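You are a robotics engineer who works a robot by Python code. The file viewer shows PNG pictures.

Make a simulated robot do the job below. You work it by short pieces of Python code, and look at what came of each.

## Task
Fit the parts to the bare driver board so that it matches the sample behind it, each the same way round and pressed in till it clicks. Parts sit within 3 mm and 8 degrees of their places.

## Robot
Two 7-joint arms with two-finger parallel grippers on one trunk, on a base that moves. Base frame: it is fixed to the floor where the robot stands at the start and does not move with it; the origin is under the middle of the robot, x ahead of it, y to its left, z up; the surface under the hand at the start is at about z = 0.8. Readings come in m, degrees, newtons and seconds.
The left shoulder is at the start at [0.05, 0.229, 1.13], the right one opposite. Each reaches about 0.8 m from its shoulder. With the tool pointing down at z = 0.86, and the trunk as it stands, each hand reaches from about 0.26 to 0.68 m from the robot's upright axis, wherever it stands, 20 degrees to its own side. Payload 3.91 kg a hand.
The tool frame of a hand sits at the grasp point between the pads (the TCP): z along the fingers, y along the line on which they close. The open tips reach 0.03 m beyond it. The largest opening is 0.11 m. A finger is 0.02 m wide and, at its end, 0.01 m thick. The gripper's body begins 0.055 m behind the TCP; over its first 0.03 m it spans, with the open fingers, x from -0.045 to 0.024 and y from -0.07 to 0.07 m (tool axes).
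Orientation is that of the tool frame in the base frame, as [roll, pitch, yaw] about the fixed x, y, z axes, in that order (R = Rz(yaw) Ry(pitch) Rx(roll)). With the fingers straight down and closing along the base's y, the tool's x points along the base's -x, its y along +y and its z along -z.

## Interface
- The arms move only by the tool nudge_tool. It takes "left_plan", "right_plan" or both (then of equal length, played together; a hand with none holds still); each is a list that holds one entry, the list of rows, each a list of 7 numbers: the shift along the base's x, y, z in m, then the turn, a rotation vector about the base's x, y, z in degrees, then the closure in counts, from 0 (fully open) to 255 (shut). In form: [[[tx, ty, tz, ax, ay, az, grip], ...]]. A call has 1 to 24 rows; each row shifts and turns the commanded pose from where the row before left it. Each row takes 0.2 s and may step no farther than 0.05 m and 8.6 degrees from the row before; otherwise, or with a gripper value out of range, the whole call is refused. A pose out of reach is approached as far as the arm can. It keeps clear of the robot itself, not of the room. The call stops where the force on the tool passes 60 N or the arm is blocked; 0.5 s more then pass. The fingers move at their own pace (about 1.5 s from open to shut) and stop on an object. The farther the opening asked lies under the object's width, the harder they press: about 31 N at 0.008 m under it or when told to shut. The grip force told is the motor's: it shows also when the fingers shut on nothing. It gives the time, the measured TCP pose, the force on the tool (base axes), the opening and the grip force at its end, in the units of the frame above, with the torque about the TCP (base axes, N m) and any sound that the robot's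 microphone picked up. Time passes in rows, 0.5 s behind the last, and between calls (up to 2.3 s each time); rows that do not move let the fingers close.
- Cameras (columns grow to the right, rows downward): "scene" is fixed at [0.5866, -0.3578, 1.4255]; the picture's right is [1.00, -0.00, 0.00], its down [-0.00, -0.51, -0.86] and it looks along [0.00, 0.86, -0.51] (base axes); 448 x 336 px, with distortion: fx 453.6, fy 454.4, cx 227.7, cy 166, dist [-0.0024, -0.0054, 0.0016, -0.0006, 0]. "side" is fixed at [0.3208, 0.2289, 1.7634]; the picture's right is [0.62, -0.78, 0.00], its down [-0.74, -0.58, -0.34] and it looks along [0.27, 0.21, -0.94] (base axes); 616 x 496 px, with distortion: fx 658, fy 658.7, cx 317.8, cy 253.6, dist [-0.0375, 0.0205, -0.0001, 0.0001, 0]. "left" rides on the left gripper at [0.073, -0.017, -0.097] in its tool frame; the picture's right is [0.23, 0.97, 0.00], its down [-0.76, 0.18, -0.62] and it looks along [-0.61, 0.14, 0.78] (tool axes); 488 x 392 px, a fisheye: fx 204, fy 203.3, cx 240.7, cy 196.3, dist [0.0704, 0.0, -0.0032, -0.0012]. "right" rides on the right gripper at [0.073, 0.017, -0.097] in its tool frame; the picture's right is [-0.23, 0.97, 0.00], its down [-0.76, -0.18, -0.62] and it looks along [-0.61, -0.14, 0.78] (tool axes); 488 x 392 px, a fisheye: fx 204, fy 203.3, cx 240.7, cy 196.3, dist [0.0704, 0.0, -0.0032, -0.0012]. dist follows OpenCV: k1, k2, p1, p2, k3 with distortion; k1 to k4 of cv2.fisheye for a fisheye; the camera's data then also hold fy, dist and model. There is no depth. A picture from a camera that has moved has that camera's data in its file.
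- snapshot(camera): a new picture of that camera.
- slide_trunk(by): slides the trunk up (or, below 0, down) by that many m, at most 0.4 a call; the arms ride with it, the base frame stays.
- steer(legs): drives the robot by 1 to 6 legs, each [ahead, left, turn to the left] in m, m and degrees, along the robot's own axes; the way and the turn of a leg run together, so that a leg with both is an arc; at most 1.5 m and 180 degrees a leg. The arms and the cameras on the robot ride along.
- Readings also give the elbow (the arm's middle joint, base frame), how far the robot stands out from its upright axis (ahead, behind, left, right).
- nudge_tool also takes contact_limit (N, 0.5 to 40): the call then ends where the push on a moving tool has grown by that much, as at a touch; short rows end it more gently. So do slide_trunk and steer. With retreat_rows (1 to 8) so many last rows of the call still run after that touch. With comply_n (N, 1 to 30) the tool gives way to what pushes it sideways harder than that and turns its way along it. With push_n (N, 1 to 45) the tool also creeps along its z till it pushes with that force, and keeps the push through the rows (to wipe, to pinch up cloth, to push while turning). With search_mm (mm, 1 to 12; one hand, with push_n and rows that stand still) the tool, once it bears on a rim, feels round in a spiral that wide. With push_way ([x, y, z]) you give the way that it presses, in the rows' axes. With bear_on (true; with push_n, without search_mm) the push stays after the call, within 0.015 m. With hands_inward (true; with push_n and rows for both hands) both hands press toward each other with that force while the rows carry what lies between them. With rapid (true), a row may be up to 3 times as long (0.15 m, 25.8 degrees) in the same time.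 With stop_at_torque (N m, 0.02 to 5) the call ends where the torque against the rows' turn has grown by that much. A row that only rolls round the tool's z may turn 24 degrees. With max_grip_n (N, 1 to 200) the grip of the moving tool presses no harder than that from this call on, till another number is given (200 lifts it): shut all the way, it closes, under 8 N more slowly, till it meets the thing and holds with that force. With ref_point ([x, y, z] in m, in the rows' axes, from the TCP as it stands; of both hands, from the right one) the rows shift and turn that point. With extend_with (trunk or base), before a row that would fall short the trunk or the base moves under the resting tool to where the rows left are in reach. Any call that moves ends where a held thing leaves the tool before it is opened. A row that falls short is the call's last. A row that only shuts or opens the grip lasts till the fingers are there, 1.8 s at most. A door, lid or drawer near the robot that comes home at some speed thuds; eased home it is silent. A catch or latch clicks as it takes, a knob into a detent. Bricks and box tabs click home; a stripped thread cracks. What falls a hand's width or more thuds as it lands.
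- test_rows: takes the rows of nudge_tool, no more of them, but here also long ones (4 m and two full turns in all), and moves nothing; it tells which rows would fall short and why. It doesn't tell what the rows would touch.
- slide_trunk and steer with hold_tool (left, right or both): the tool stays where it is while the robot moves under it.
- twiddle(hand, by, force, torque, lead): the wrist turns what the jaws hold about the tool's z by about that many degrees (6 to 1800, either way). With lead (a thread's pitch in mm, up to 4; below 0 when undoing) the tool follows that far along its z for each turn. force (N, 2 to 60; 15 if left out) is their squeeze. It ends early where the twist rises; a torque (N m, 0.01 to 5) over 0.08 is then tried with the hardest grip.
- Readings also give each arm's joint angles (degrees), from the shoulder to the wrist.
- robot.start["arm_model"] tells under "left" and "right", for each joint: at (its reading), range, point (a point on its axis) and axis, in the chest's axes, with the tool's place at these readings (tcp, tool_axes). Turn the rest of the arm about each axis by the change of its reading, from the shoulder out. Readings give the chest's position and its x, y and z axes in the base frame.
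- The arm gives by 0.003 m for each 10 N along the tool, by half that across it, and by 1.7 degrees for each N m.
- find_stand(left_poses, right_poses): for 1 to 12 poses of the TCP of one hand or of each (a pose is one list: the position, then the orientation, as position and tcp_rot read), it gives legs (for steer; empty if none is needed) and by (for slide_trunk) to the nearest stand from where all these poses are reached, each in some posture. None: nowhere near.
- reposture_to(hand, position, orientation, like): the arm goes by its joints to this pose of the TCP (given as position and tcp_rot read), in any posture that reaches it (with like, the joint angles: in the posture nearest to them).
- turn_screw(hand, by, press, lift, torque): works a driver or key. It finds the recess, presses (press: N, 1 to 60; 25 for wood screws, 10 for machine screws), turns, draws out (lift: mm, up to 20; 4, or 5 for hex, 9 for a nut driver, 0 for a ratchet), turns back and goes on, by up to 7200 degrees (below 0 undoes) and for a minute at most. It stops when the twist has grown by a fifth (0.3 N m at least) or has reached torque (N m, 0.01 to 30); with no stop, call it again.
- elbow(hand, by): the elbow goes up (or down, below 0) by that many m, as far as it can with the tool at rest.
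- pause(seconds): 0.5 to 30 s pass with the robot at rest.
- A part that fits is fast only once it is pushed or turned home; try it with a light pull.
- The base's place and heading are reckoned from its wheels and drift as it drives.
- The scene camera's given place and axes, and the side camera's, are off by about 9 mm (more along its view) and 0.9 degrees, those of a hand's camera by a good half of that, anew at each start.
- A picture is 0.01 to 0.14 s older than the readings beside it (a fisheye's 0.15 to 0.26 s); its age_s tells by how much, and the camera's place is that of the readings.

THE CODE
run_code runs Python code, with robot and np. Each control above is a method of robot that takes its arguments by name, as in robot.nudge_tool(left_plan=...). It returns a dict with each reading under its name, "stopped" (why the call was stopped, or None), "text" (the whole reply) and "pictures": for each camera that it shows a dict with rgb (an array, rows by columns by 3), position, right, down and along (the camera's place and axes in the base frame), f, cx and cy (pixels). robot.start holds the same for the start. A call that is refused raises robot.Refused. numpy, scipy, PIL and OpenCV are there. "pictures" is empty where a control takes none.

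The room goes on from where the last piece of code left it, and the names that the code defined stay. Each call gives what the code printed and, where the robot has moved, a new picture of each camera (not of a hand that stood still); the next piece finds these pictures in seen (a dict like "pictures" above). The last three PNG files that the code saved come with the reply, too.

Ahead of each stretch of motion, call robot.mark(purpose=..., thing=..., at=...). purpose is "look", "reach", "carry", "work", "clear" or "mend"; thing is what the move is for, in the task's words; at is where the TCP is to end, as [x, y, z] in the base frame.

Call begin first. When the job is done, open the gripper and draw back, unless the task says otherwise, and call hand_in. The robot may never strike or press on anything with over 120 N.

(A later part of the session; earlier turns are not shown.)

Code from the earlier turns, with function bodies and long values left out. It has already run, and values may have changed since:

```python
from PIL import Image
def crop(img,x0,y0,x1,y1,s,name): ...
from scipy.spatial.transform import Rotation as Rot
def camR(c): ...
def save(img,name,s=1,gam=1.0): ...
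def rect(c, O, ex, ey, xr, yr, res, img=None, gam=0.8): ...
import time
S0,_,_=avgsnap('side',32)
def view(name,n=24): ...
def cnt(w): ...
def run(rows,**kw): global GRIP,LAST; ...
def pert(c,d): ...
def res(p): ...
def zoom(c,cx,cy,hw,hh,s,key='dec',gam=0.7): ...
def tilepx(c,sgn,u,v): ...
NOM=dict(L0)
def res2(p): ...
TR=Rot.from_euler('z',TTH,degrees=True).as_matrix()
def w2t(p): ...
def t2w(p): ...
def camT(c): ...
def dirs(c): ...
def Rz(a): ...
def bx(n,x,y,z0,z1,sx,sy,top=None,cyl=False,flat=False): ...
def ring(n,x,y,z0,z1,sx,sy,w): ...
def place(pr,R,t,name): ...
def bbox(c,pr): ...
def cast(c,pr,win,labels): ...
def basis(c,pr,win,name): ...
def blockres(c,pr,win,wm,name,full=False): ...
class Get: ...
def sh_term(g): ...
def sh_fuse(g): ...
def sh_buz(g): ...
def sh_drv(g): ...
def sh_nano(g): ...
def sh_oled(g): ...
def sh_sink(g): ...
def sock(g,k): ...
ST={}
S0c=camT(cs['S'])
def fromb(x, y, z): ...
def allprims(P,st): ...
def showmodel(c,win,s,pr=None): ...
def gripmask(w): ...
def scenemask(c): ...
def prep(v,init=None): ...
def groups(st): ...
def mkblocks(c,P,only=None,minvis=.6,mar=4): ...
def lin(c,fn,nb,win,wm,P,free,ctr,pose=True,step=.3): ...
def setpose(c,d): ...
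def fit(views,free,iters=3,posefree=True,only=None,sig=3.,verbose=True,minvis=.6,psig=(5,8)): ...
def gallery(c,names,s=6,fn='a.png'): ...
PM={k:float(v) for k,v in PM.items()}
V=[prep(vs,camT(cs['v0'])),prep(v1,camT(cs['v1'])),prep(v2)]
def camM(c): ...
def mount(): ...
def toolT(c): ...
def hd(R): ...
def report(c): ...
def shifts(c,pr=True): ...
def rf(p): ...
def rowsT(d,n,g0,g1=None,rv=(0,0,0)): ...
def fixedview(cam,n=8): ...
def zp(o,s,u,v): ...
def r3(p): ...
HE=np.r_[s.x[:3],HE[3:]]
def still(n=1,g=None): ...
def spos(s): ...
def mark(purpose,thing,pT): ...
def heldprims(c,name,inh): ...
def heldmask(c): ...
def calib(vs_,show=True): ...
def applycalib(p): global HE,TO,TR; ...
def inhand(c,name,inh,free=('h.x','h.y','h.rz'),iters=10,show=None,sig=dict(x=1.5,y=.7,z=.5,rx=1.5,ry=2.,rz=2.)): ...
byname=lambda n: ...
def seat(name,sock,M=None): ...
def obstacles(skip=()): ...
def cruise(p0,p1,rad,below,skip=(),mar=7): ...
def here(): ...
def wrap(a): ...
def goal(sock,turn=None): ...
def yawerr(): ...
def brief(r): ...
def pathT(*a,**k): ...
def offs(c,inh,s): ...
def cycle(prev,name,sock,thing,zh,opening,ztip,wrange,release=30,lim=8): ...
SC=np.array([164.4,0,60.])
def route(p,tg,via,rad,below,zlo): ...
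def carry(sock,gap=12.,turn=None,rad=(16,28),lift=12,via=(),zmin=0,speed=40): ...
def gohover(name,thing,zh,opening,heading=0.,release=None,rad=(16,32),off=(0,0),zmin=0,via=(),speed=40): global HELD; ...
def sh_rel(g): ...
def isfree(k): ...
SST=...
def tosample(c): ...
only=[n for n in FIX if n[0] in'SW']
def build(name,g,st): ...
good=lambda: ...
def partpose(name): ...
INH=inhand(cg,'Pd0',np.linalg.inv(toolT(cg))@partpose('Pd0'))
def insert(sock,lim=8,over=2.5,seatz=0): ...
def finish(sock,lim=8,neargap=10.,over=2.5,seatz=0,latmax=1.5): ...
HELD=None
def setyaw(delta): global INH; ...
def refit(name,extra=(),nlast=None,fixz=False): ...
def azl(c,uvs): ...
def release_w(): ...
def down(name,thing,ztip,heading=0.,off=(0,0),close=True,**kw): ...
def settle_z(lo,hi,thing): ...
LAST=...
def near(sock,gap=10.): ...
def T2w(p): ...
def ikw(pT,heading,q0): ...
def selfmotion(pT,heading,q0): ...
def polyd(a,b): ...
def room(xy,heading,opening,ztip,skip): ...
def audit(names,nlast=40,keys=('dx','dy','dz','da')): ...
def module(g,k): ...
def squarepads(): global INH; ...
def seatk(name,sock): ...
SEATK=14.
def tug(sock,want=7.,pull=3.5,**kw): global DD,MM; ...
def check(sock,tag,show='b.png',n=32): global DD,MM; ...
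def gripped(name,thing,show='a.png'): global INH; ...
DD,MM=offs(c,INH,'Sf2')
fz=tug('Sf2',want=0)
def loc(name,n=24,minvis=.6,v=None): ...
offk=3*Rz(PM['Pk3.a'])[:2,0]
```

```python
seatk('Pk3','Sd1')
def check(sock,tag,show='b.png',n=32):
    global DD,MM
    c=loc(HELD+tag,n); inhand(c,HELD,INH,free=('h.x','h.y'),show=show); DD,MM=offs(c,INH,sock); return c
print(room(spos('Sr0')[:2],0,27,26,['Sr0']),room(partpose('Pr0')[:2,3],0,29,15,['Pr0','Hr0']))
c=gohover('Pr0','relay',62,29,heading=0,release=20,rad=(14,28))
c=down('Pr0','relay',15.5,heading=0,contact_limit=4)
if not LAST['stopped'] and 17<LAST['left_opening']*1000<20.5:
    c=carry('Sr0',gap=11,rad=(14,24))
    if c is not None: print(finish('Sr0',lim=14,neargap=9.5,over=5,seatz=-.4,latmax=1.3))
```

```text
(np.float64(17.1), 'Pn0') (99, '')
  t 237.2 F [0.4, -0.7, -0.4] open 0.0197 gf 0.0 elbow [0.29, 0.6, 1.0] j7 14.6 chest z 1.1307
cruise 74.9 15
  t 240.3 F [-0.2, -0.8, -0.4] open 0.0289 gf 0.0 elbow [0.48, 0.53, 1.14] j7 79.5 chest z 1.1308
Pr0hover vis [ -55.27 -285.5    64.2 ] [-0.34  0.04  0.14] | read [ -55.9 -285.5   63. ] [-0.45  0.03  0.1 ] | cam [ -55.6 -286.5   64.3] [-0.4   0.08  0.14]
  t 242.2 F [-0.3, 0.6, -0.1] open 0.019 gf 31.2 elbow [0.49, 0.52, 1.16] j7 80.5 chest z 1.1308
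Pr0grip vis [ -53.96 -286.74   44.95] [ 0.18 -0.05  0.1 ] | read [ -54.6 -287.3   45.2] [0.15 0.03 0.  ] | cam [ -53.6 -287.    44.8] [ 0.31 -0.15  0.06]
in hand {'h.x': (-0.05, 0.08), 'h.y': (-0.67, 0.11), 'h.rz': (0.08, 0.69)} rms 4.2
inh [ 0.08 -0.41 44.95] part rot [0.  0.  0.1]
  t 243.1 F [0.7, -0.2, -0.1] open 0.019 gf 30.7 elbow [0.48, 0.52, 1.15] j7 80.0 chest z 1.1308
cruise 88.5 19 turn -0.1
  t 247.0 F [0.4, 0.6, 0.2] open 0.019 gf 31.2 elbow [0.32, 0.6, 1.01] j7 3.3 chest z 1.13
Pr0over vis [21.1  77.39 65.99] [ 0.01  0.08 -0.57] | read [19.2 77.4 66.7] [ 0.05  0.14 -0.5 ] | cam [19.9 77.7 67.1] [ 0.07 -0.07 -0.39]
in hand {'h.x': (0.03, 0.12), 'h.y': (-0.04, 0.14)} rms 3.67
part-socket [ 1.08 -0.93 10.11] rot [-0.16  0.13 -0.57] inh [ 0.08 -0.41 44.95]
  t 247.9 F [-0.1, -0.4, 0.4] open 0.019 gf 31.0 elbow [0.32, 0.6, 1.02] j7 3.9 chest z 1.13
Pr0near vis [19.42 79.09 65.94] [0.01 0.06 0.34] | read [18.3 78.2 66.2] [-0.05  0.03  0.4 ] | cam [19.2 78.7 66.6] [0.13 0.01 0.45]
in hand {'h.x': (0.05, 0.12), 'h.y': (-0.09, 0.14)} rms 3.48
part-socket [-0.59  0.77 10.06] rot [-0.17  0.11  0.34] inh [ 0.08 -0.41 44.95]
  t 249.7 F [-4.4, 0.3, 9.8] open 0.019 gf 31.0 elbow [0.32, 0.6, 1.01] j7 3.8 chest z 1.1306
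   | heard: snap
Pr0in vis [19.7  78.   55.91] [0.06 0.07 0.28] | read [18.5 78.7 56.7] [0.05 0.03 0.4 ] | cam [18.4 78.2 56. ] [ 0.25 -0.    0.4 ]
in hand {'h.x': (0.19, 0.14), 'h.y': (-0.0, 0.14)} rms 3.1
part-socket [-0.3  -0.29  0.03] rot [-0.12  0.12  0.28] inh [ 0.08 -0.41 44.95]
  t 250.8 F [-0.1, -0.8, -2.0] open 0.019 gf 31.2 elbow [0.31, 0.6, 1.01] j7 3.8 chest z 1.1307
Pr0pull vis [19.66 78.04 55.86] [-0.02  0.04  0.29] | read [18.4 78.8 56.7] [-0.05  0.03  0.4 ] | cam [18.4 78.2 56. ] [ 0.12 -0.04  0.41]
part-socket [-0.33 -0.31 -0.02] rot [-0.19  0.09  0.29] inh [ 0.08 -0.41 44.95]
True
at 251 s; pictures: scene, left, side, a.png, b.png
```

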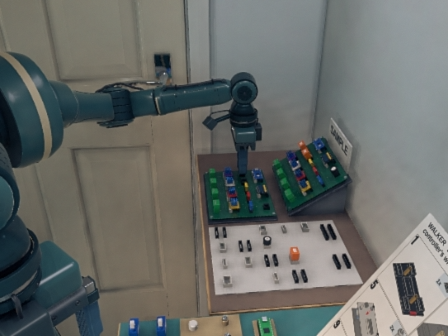

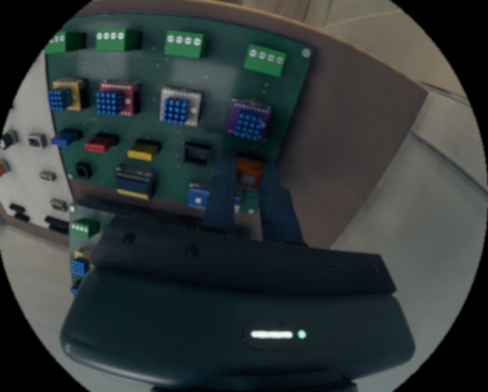

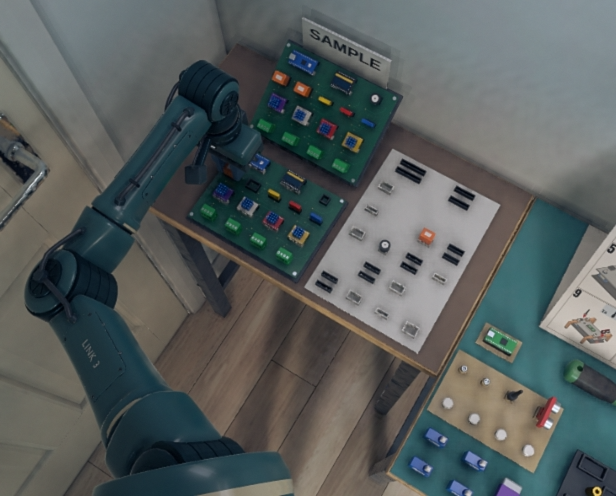

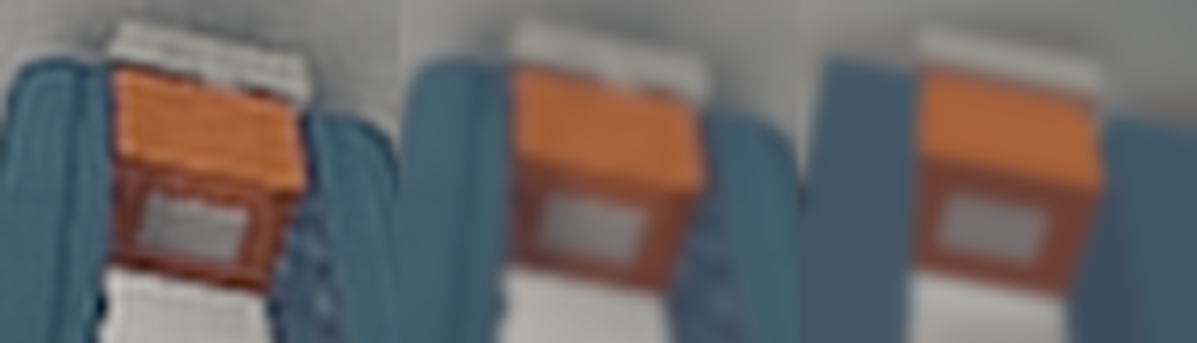

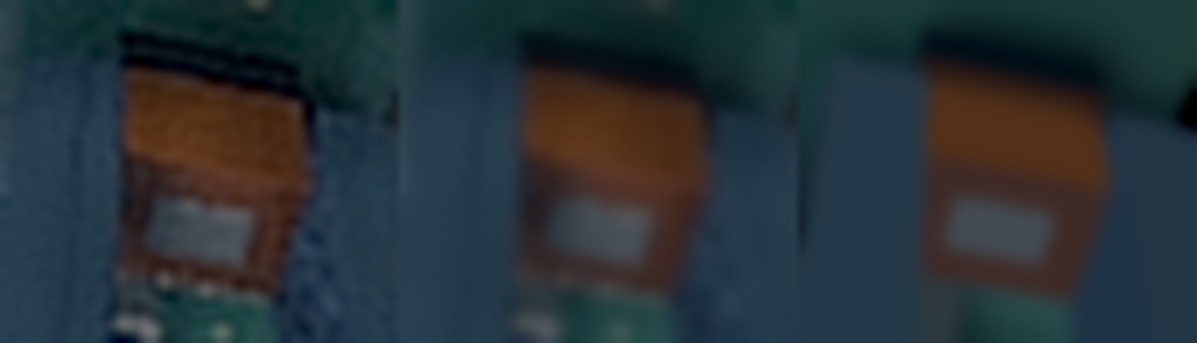

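```python
seat('Pr0','Sr0')
print(room(spos('Sr1')[:2],0,26,26,['Sr1']))
c=gohover('Pr1','relay',62,29,heading=0,release=26,rad=(14,28),via=[(45,-125)])
c=down('Pr1','relay',15.5,heading=0,contact_limit=4)
if not LAST['stopped'] and 17<LAST['left_opening']*1000<20.5:
    c=carry('Sr1',gap=11,rad=(14,24),via=[(45,-125)])
    if c is not None: print(finish('Sr1',lim=14,neargap=9.5,over=5,seatz=-.4,latmax=1.7))
```

```text
(np.float64(6.6), 'Pr0')
  t 251.4 F [-0.1, 0.2, -0.2] open 0.0259 gf 0.0 elbow [0.31, 0.6, 1.01] j7 3.8 chest z 1.1308
cruise 74.7 16
  t 254.7 F [-0.6, 0.4, -0.1] open 0.0278 gf 0.0 elbow [0.5, 0.5, 1.17] j7 49.9 chest z 1.1331
Pr1hover vis [  82.51 -238.09   62.71] [ 0.01  0.   -0.01] | read [  82.4 -237.3   61.7] [0.05 0.03 0.  ] | cam [  83.3 -238.4   62.5] [-0.01  0.02 -0.05]
  t 256.6 F [-0.2, -0.4, 1.0] open 0.0189 gf 31.2 elbow [0.5, 0.49, 1.18] j7 49.2 chest z 1.1331
Pr1grip vis [  83.87 -238.67   45.79] [-0.02  0.09 -0.01] | read [  84.5 -238.8   45.2] [0.05 0.13 0.  ] | cam [  84.1 -239.3   46.2] [ 0.06  0.08 -0.02]
in hand {'h.x': (0.11, 0.08), 'h.y': (-0.87, 0.11), 'h.rz': (0.17, 0.78)} rms 4.34
inh [ 0.1  -0.35 45.79] part rot [0.  0.  0.2]
  t 257.5 F [0.0, 0.7, 0.1] open 0.0189 gf 31.1 elbow [0.5, 0.5, 1.18] j7 49.4 chest z 1.133
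cruise 84.4 15 turn 0.0
  t 260.5 F [-0.7, 0.0, 0.3] open 0.0189 gf 31.0 elbow [0.32, 0.59, 1.0] j7 10.0 chest z 1.1309
Pr1over vis [19.45 38.21 67.52] [-0.04  0.2  -0.09] | read [18.6 38.8 67.2] [0.05 0.13 0.  ] | cam [19.6 37.8 69. ] [ 0.01 -0.02 -0.01]
in hand {'h.x': (0.43, 0.12), 'h.y': (-0.01, 0.14)} rms 3.75
part-socket [-0.68  0.09 10.79] rot [-0.02  0.11 -0.09] inh [ 0.1  -0.35 45.79]
  t 262.6 F [-4.6, -0.8, 9.2] open 0.0189 gf 31.3 elbow [0.32, 0.59, 1.0] j7 9.5 chest z 1.1295
   | heard: snap
Pr1in vis [20.15 38.11 56.45] [ 0.01  0.4  -0.12] | read [20.4 38.8 56.7] [ 0.05  0.34 -0.19] | cam [18.4 37.4 56.4] [ 0.11  0.24 -0.09]
in hand {'h.x': (-0.16, 0.17), 'h.y': (0.08, 0.16)} rms 3.61
part-socket [-0.14  0.03 -0.28] rot [ 0.03  0.31 -0.12] inh [ 0.1  -0.35 45.79]
  t 263.6 F [-2.8, -1.3, -3.5] open 0.0189 gf 30.8 elbow [0.32, 0.59, 1.0] j7 9.7 chest z 1.1303
Pr1pull vis [20.16 38.17 56.62] [-0.07  0.41 -0.08] | read [20.4 38.9 56.8] [0.05 0.23 0.01] | cam [19.4 37.  56.9] [0.08 0.35 0.02]
part-socket [-0.13  0.03 -0.1 ] rot [-0.05  0.32 -0.08] inh [ 0.1  -0.35 45.79]
True
at 264 s; pictures: scene, left, side, a.png, b.png
```

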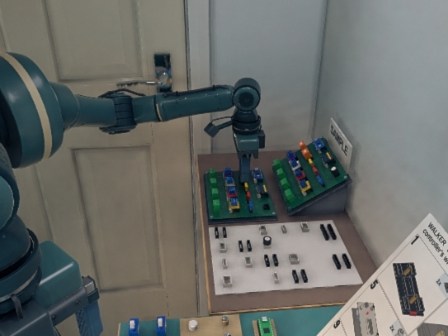

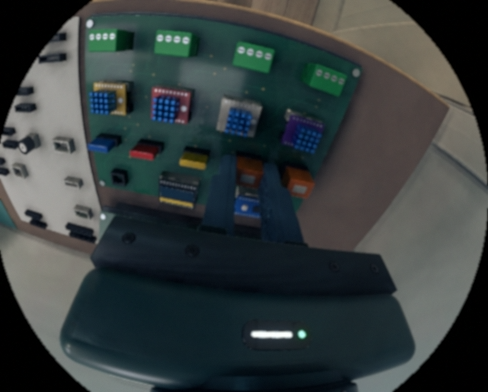

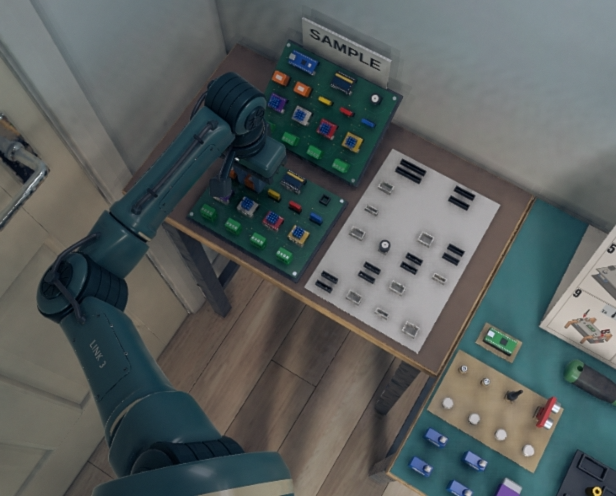

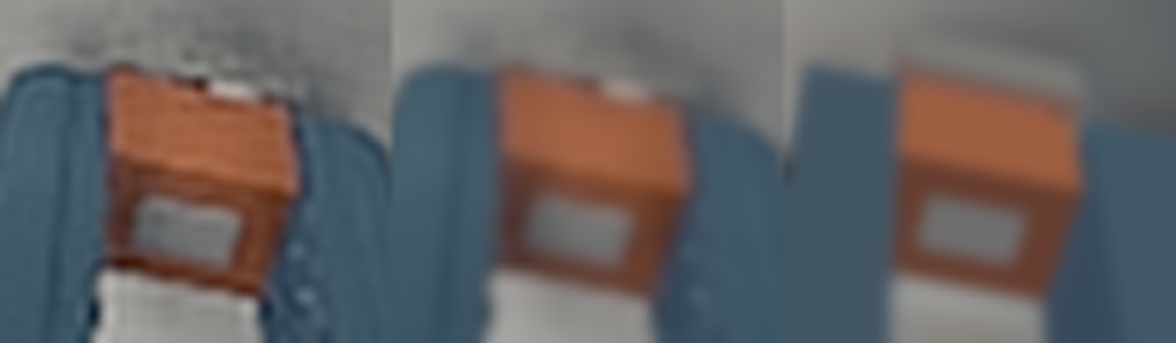

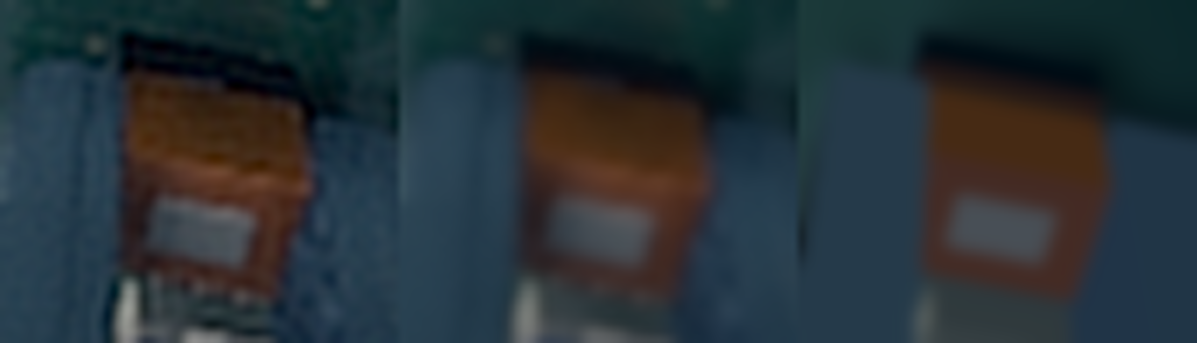

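```python
seat('Pr1','Sr1')
print(room(spos('Sz0')[:2],0,24,23,['Sz0']),room(partpose('Pz0')[:2,3],0,26,12,['Pz0','Hz0']))
c=gohover('Pz0','buzzer',55,26,heading=0,release=25.5,rad=(14,28))
hov=c
c=down('Pz0','buzzer',13,heading=0,contact_limit=4)
if not LAST['stopped'] and 14.5<LAST['left_opening']*1000<17.5:
    c=carry('Sz0',gap=11,rad=(14,22))
    if c is not None: print(finish('Sz0',lim=14,neargap=9.5,over=5,seatz=-.5,latmax=1.5))
```

```text
(np.float64(18.9), 'Po0') (np.float64(71.2), 'WFR')
  t 265.0 F [0.3, 0.2, 0.3] open 0.0261 gf 0.0 elbow [0.32, 0.59, 1.0] j7 9.7 chest z 1.1303
cruise 74.7 13
  t 267.7 F [-0.6, 0.1, -0.6] open 0.0261 gf 0.1 elbow [0.44, 0.56, 1.06] j7 50.2 chest z 1.1302
Pz0hover vis [  39.07 -190.39   57.84] [0.09 0.26 0.02] | read [  39.  -190.6   58.2] [0.05 0.23 0.01] | cam [  40.2 -190.6   59.5] [0.09 0.24 0.  ]
  t 269.5 F [-0.4, 1.7, -0.3] open 0.0157 gf 31.3 elbow [0.43, 0.56, 1.06] j7 50.7 chest z 1.1302
Pz0grip vis [  36.88 -191.01   42.64] [-0.01 -0.27  0.05] | read [  37.1 -190.6   41.8] [ 0.05 -0.27  0.1 ] | cam [  37.2 -192.1   43.4] [-0.01 -0.29  0.05]
in hand {'h.x': (0.14, 0.07), 'h.y': (-0.65, 0.07), 'h.rz': (0.0, 2.0)} rms 3.56
inh [-0.96 -0.18 42.65] part rot [-0.  0. -0.]
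  t 270.4 F [1.2, 0.0, 0.7] open 0.0157 gf 30.6 elbow [0.43, 0.56, 1.06] j7 50.6 chest z 1.1302
cruise 68.6 8 turn 0.0
  t 272.4 F [0.2, -0.8, 0.1] open 0.0157 gf 30.9 elbow [0.38, 0.58, 1.02] j7 27.9 chest z 1.1308
Pz0over vis [ 55.59 -70.99  64.42] [-0.12 -0.22 -0.07] | read [ 55.2 -71.7  65. ] [-0.05 -0.27  0.1 ] | cam [ 57.2 -72.5  65.3] [-0.08 -0.41  0.06]
in hand {'h.x': (-0.06, 0.13), 'h.y': (0.25, 0.12)} rms 3.12
part-socket [ 0.06  1.36 10.84] rot [-0.11  0.05 -0.12] inh [-0.96 -0.18 42.65]
  t 274.3 F [-1.5, 4.8, 11.6] open 0.0157 gf 31.2 elbow [0.38, 0.58, 1.02] j7 28.1 chest z 1.1316
   | heard: snap
Pz0in vis [ 55.61 -72.19  52.87] [ 0.17 -0.35 -0.02] | read [ 55.1 -71.5  53.9] [ 0.25 -0.37  0.  ] | cam [ 56.4 -73.3  53.4] [ 0.3  -0.41  0.  ]
in hand {'h.x': (0.02, 0.12), 'h.y': (0.27, 0.11)} rms 2.94
part-socket [ 0.17  0.37 -0.71] rot [ 0.18 -0.08 -0.07] inh [-0.96 -0.18 42.65]
  t 275.4 F [1.3, 4.3, -2.9] open 0.0157 gf 31.0 elbow [0.38, 0.58, 1.02] j7 28.2 chest z 1.1307
Pz0pull vis [ 55.7  -72.17  52.85] [ 0.18 -0.19  0.02] | read [ 55.2 -71.5  53.9] [ 0.15 -0.27  0.1 ] | cam [ 55.7 -72.5  52.5] [ 0.25 -0.28  0.14]
part-socket [ 0.15  0.4  -0.73] rot [ 0.18  0.08 -0.03] inh [-0.96 -0.18 42.65]
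True
at 275 s; pictures: scene, left, side, a.png, b.png
```

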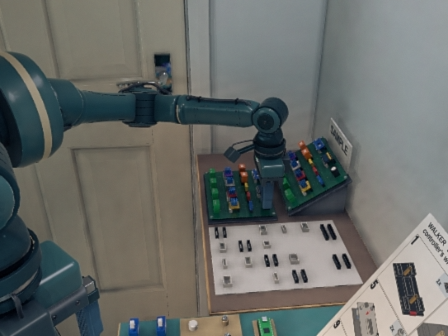

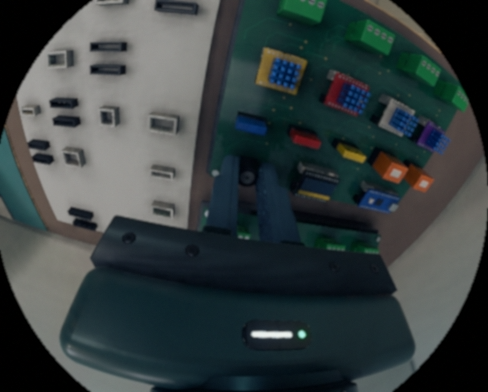

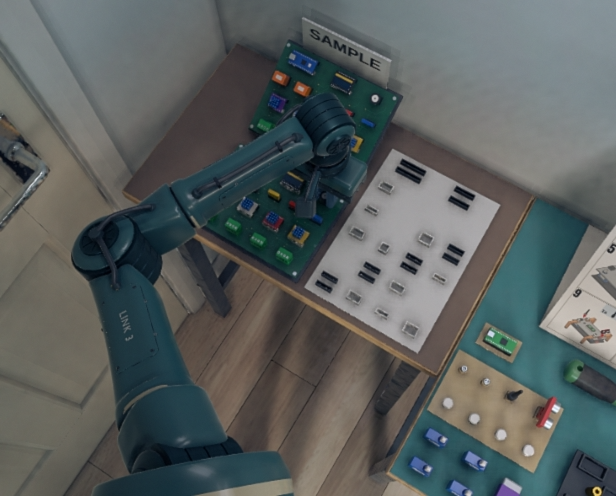

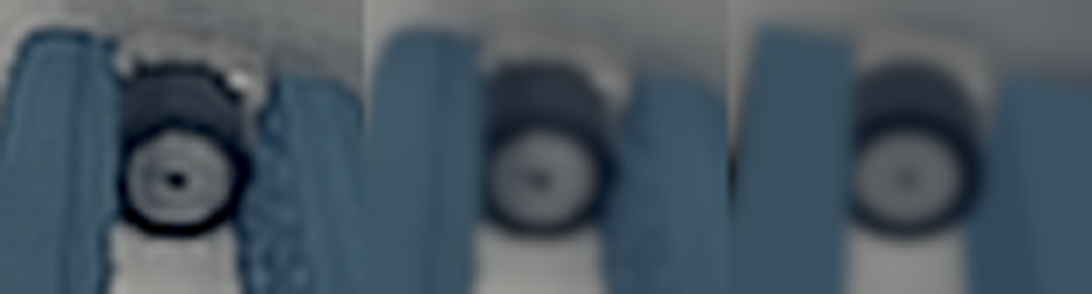

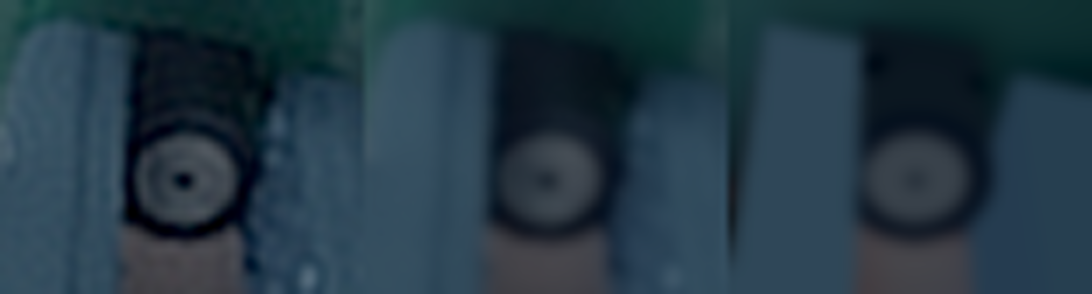

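```python
seat('Pz0','Sz0'); PM['Pz0.dz']=-.7
def audit(names,nlast=16,keys=('dx','dy','dz','da'),extra=()):
    for n in names:
        vv=[x for x in V if x['st'].get(n,'')[0:1]=='S' and not x['name'].endswith(('in','pull','press'))]
        vv=[x for x in vv if mkblocks(x,PM,[ST[n]],.85)][-nlast:]
        if vv: print(n,len(vv),fit(vv,[n+'.'+k for k in keys]+list(extra),5,posefree=False,only=[ST[n]],sig=1.5,verbose=False,minvis=.85,tol=.05))
t=time.time()
audit(['Pn0'],24,extra=['n.sx','n.sy']); audit(['Po0','Pd0','Pd1','Pd2','Pd3','Pk2','Pk3','Pk0','Pk1'],12); print(time.time()-t)
```

```text
Pn0 12 {'Pn0.dx': (-0.12, 0.03), 'Pn0.dy': (0.04, 0.02), 'Pn0.dz': (1.35, 0.05), 'Pn0.da': (-0.07, 0.04), 'n.sx': (20.28, 0.13), 'n.sy': (43.36, 0.11)}
Po0 12 {'Po0.dx': (-0.37, 0.04), 'Po0.dy': (0.41, 0.04), 'Po0.dz': (1.7, 0.06), 'Po0.da': (-1.45, 0.09)}
Pd0 12 {'Pd0.dx': (-0.53, 0.03), 'Pd0.dy': (0.02, 0.03), 'Pd0.dz': (1.05, 0.13), 'Pd0.da': (-0.33, 0.12)}
Pd1 12 {'Pd1.dx': (0.26, 0.03), 'Pd1.dy': (0.13, 0.02), 'Pd1.dz': (1.36, 0.07), 'Pd1.da': (0.12, 0.14)}
Pd2 12 {'Pd2.dx': (0.19, 0.05), 'Pd2.dy': (-0.25, 0.06), 'Pd2.dz': (0.75, 0.1), 'Pd2.da': (-1.44, 0.27)}
Pd3 12 {'Pd3.dx': (0.34, 0.05), 'Pd3.dy': (-0.17, 0.06), 'Pd3.dz': (0.96, 0.07), 'Pd3.da': (-1.07, 0.26)}
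Pk2 8 {'Pk2.dx': (-0.13, 0.06), 'Pk2.dy': (-0.0, 0.07), 'Pk2.dz': (14.63, 0.16), 'Pk2.da': (-0.7, 0.36)}
Pk3 7 {'Pk3.dx': (0.04, 0.04), 'Pk3.dy': (0.04, 0.04), 'Pk3.dz': (14.21, 0.09), 'Pk3.da': (-0.25, 0.28)}
Pk0 12 {'Pk0.dx': (0.03, 0.03), 'Pk0.dy': (-0.22, 0.03), 'Pk0.dz': (14.41, 0.05), 'Pk0.da': (-0.44, 0.21)}
Pk1 12 {'Pk1.dx': (0.11, 0.03), 'Pk1.dy': (-0.24, 0.04), 'Pk1.dz': (14.2, 0.05), 'Pk1.da': (0.02, 0.25)}
80.78863739967346
at 275 s; pictures: none, as the robot has not moved
```

```python
PMsave=dict(PM)
for n in SST:
    for k in('dx','dy','da'): PM[n+'.'+k]=0.
    PM[n+'.dz']={'k':14.3,'d':.9,'n':.9,'o':.9,'f':-.8,'z':-.7}.get(n[1],0.)
# sample pose from the side view, in the present calibration
SC=SC*0.9953
s0=tosample(S0c); fit([s0],[],15,only=only,verbose=False,psig=(3,10))
Msm=camM(S0c)@np.linalg.inv(camM(s0)); SR=Msm[:3,:3]; SC=Msm[:3,3]+SR@[0,0,PM['b.z']]
SV=[tosample(S0c)]+[tosample(byname(n)) for n in('Pn0over','Pd2over','Pf0over','Pf1over','Pf2over','Pk1over','Pd1grip','Pt3grip')]
for x in SV: fit([x],[],15,only=only,verbose=False,psig=(2,3),minvis=.8)
SV=[x for x in SV if len(mkblocks(x,PM,only,.8))>=5]; print([(x['name'],len(mkblocks(x,PM,only,.8))) for x in SV])
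fr=[n+'.dz' for n in SST if n[1] in 'dnok']
print(fit(SV,fr,4,only=only,sig=1.5,verbose=False,minvis=.8))
PM.clear(); PM.update(PMsave)
```

```text
[('sS', 20), ('sPn0over', 8), ('sPd2over', 10), ('sPf0over', 9), ('sPf1over', 11), ('sPf2over', 9), ('sPk1over', 7), ('sPd1grip', 5), ('sPt3grip', 10)]
{'Pd0.dz': (2.32, 0.17), 'Pd1.dz': (1.78, 0.09), 'Pd2.dz': (2.36, 0.15), 'Pd3.dz': (2.14, 0.16), 'Pn0.dz': (1.33, 0.23), 'Po0.dz': (1.81, 0.17), 'Pk0.dz': (15.49, 0.11), 'Pk1.dz': (15.3, 0.08), 'Pk2.dz': (15.47, 0.08), 'Pk3.dz': (15.08, 0.1)}
at 275 s; pictures: none, as the robot has not moved
```

```python
p,e=here(); tg=np.array([-85.,-110.,215.]); g0=cnt(.026)
rows=pathT(p,[p+[0,0,45],tg],g0,0,gfrac=(.35,1),speed=45)
tr_=robot.test_rows(left_plan=[rows])['text']; print(tr_)
if 'every row' in tr_:
    mark('clear','buzzer',tg); run(still(1,g0)); run(rows); HELD=None
    c=loc('final',48); print(LAST['left_position'],LAST['left_opening'])
    Sf=fixedview('side',16); Cf=fixedview('scene',8)
    xr=(-80,80); yr=(-105,105)
    o1=rect(Sf,[0,0,PM['b.z']+14],[1,0,0],[0,1,0],xr,yr,.33,img=Sf['dec'],gam=.7)
    o2=rect(Sf,SC+SR[:,2]*14,SR[:,0],SR[:,1],xr,yr,.33,img=Sf['dec'],gam=.7)
    Image.fromarray(np.hstack([o1,o2])).save('a.png')
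    Image.fromarray(rect(c,[0,0,PM['b.z']+14],[1,0,0],[0,1,0],xr,yr,.22,img=c['dec'],gam=.7)).save('b.png')
    crop(Cf['dec'].clip(0,255).astype(np.uint8),190,120,370,320,4,'c.png')
```

```text
left hand would fall short: row 14 (row 14: joint 1, 6 at its end (1 is at the shoulder); short by 0.007 m and 0.0 degrees; another posture of the arm reaches the last pose; with extend_with the robot looks for a place from which the rows are in reach)
at 275 s; pictures: scene, side
```

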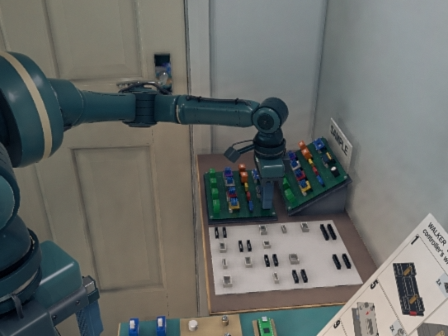

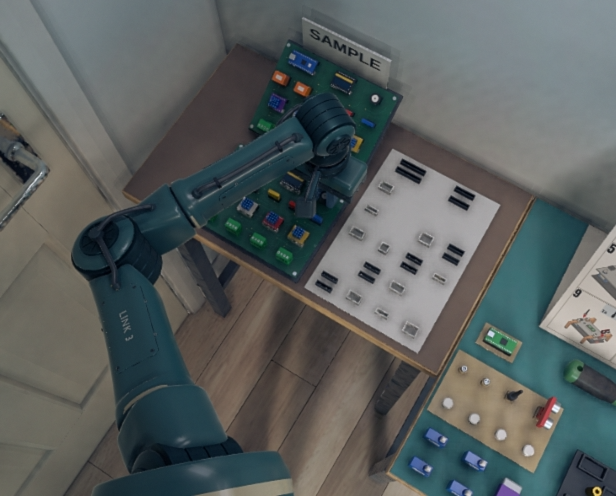

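```python
for tg in([-75,-150,195],[-70,-165,185],[-60,-170,175]):
    tg=np.array(tg,float); rows=pathT(p,[p+[0,0,45],tg],g0,0,gfrac=(.35,1),speed=45)
    tr_=robot.test_rows(left_plan=[rows])['text']; print(tg,tr_[:90])
    if 'every row' in tr_: break
if 'every row' in tr_:
    mark('clear','buzzer',tg); run(still(1,g0)); run(rows); HELD=None
    c=loc('final',48); print(LAST['left_position'],LAST['left_opening'])
    Sf=fixedview('side',16); Cf=fixedview('scene',8)
    xr=(-80,80); yr=(-105,105)
    o1=rect(Sf,[0,0,PM['b.z']+14],[1,0,0],[0,1,0],xr,yr,.33,img=Sf['dec'],gam=.7)
    o2=rect(Sf,SC+SR[:,2]*14,SR[:,0],SR[:,1],xr,yr,.33,img=Sf['dec'],gam=.7)
    Image.fromarray(np.hstack([o1,o2])).save('a.png')
    Image.fromarray(rect(c,[0,0,PM['b.z']+14],[1,0,0],[0,1,0],xr,yr,.22,img=c['dec'],gam=.7)).save('b.png')
    crop(Cf['dec'].clip(0,255).astype(np.uint8),190,120,370,320,4,'c.png')
```

```text
[ -75. -150.  195.] every row is in reach
  t 276.4 F [0.3, -0.2, 0.8] open 0.0255 gf 0.1 elbow [0.38, 0.58, 1.02] j7 28.1 chest z 1.1307
  t 279.3 F [0.3, 0.0, -0.3] open 0.1099 gf 0.0 elbow [0.36, 0.6, 1.06] j7 59.3 chest z 1.1313
final vis [ -73.41 -149.74  197.27] [ 0.1  -0.26  0.22] | read [ -74.3 -150.4  197.4] [ 0.05 -0.27  0.2 ] | cam [ -73.3 -151.4  196.5] [-0.   -0.3   0.29]
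[0.545, 0.3928, 0.9989] 0.1099
at 279 s; pictures: scene, left, side, a.png, b.png, c.png
```

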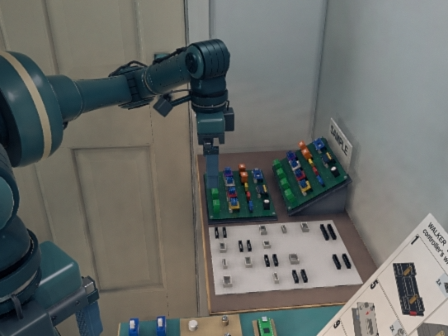

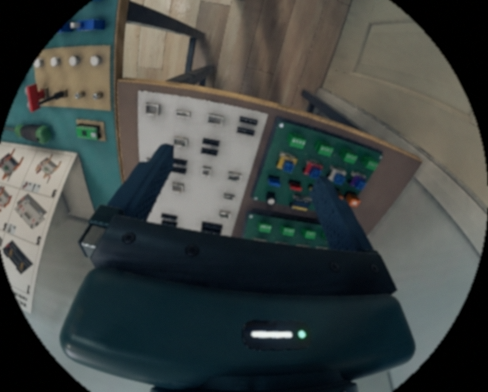

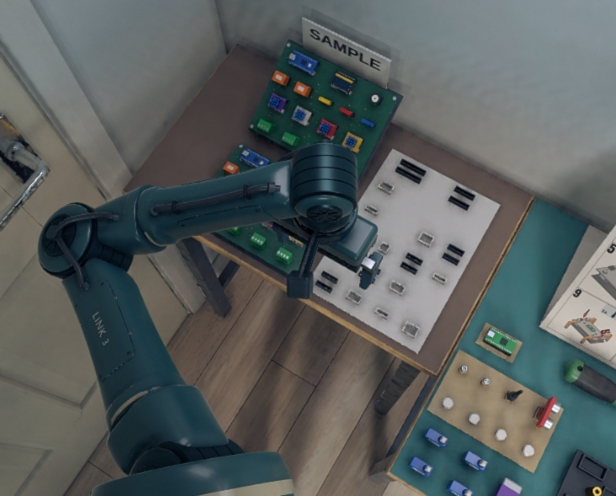

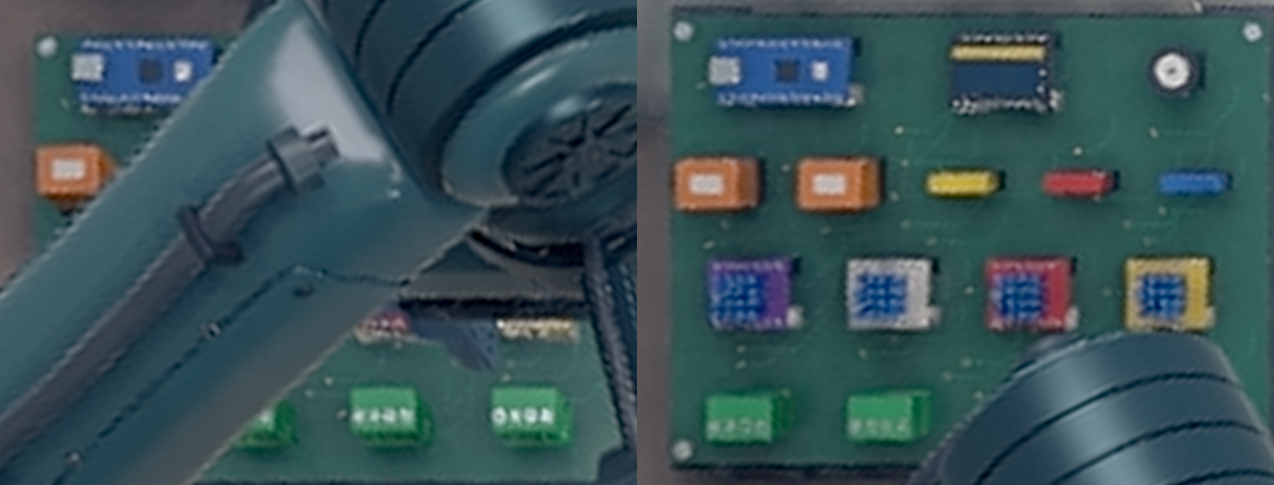

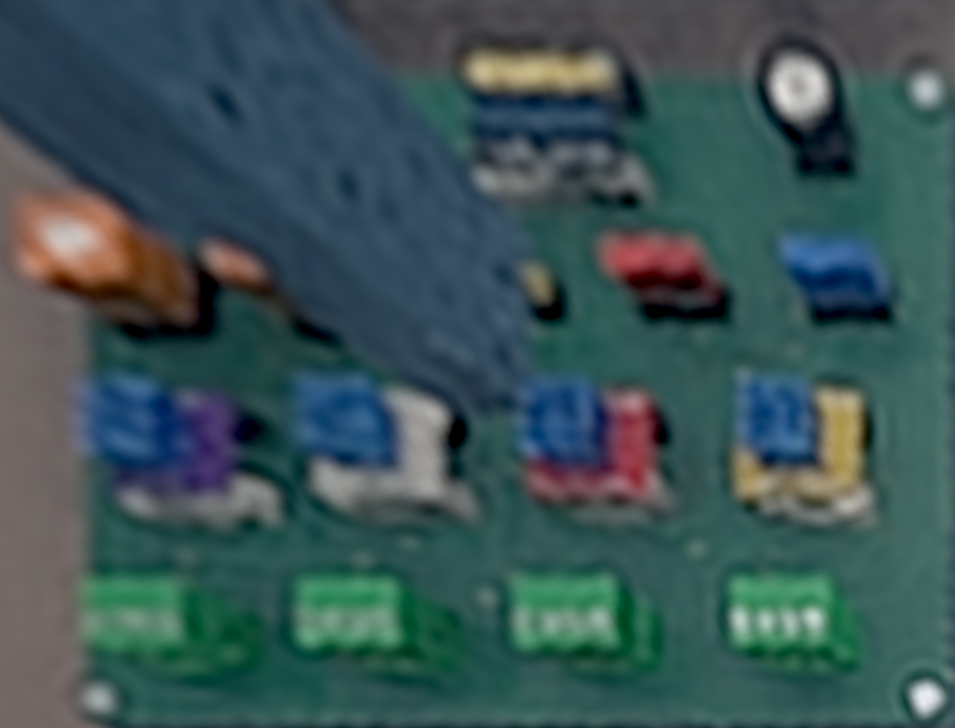

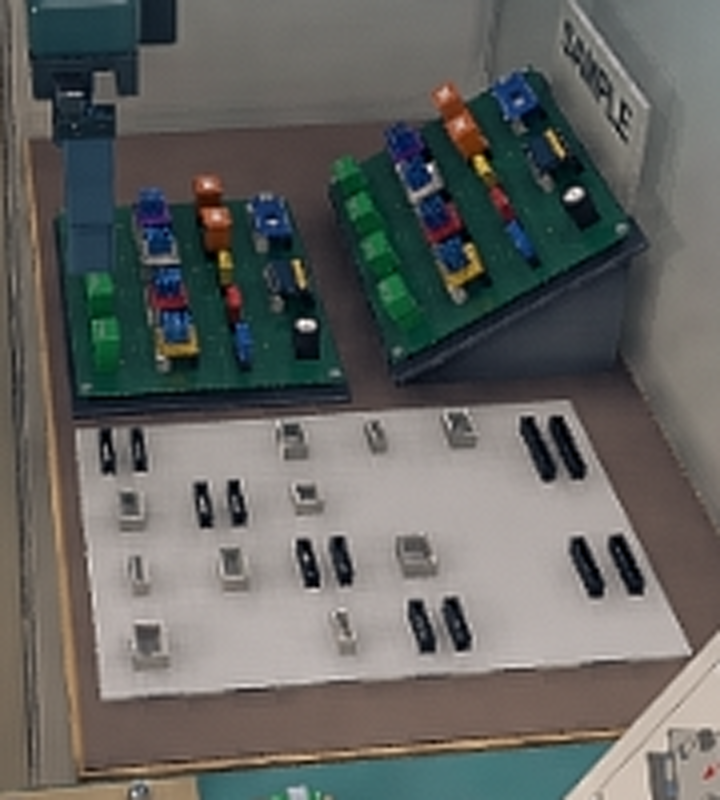

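```python
Cf.update(name='Cend',st=dict(ST),stepk=2); Cf['mask']=scenemask(Cf); Cf['mask'][:185,195:222]=0
for n in['Pt0','Pt1','Pt2','Pt3','Pr0','Pr1','Pf0','Pf1','Pf2','Pz0']:
    vv=[x for x in V if x['st'].get(n,'')[0:1]=='S' and not x['name'].endswith(('in','pull','press'))]
    vv=[x for x in vv if mkblocks(x,PM,[ST[n]],.85)][-6:]+[Cf]
    o=fit(vv,[n+'.'+k for k in(('dx','dy','dz','da') if n!='Pz0' else('dx','dy','dz'))],4,posefree=False,only=[ST[n]],sig=1.5,verbose=False,minvis=.85,tol=.05); print(n,{k.split('.')[1]:v[0] for k,v in o.items()})
d=np.abs(Sf['avg']/Sf['avg'][20:100,450:600].mean()-S0['avg']/S0['avg'][20:100,450:600].mean()).mean(2)
save(np.hstack([Sf['avg'],np.repeat(np.clip(d*400,0,255)[...,None],3,2)]),'a.png',1,1)
```

```text
Pt0 {'dx': 0.01, 'dy': -0.05, 'dz': 0.02, 'da': 0.19}
Pt1 {'dx': -0.02, 'dy': -0.14, 'dz': -0.18, 'da': 0.37}
Pt2 {'dx': -0.01, 'dy': 0.1, 'dz': -0.05, 'da': 0.34}
Pt3 {'dx': 0.0, 'dy': 0.07, 'dz': -0.2, 'da': 0.09}
Pr0 {'dx': -0.22, 'dy': -0.31, 'dz': -0.59, 'da': -0.55}
Pr1 {'dx': -0.11, 'dy': 0.01, 'dz': -0.31, 'da': 0.77}
Pf0 {'dx': -0.2, 'dy': 0.04, 'dz': -0.38, 'da': 0.41}
Pf1 {'dx': -0.08, 'dy': -0.75, 'dz': -0.9, 'da': 0.47}
Pf2 {'dx': 0.04, 'dy': -0.53, 'dz': -0.99, 'da': 0.63}
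Pz0 {'dx': -0.13, 'dy': -0.12, 'dz': -0.32}
at 279 s; pictures: a.png
```

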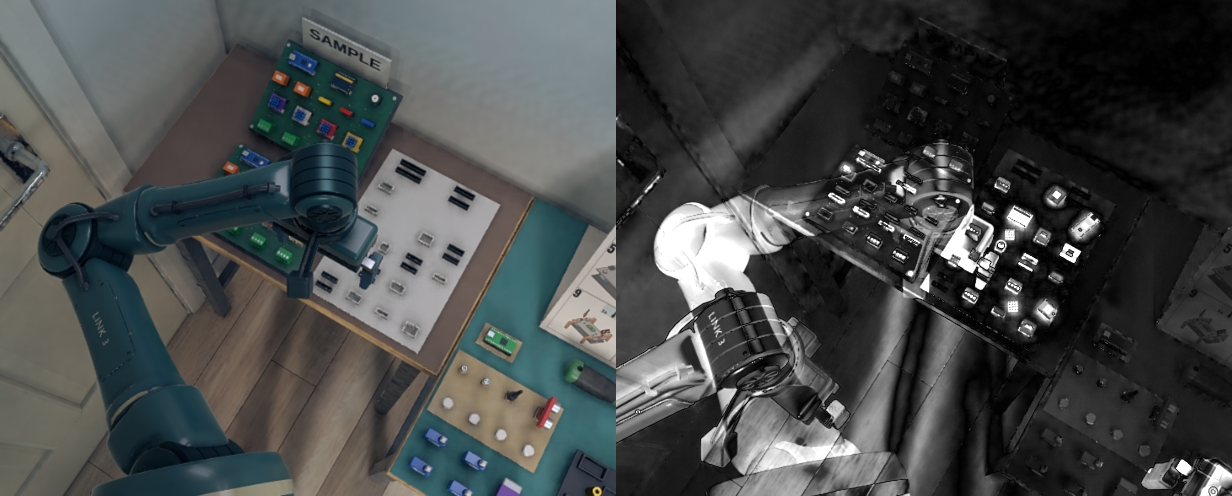

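Request:
hand_in()

```text
Handed in.
```

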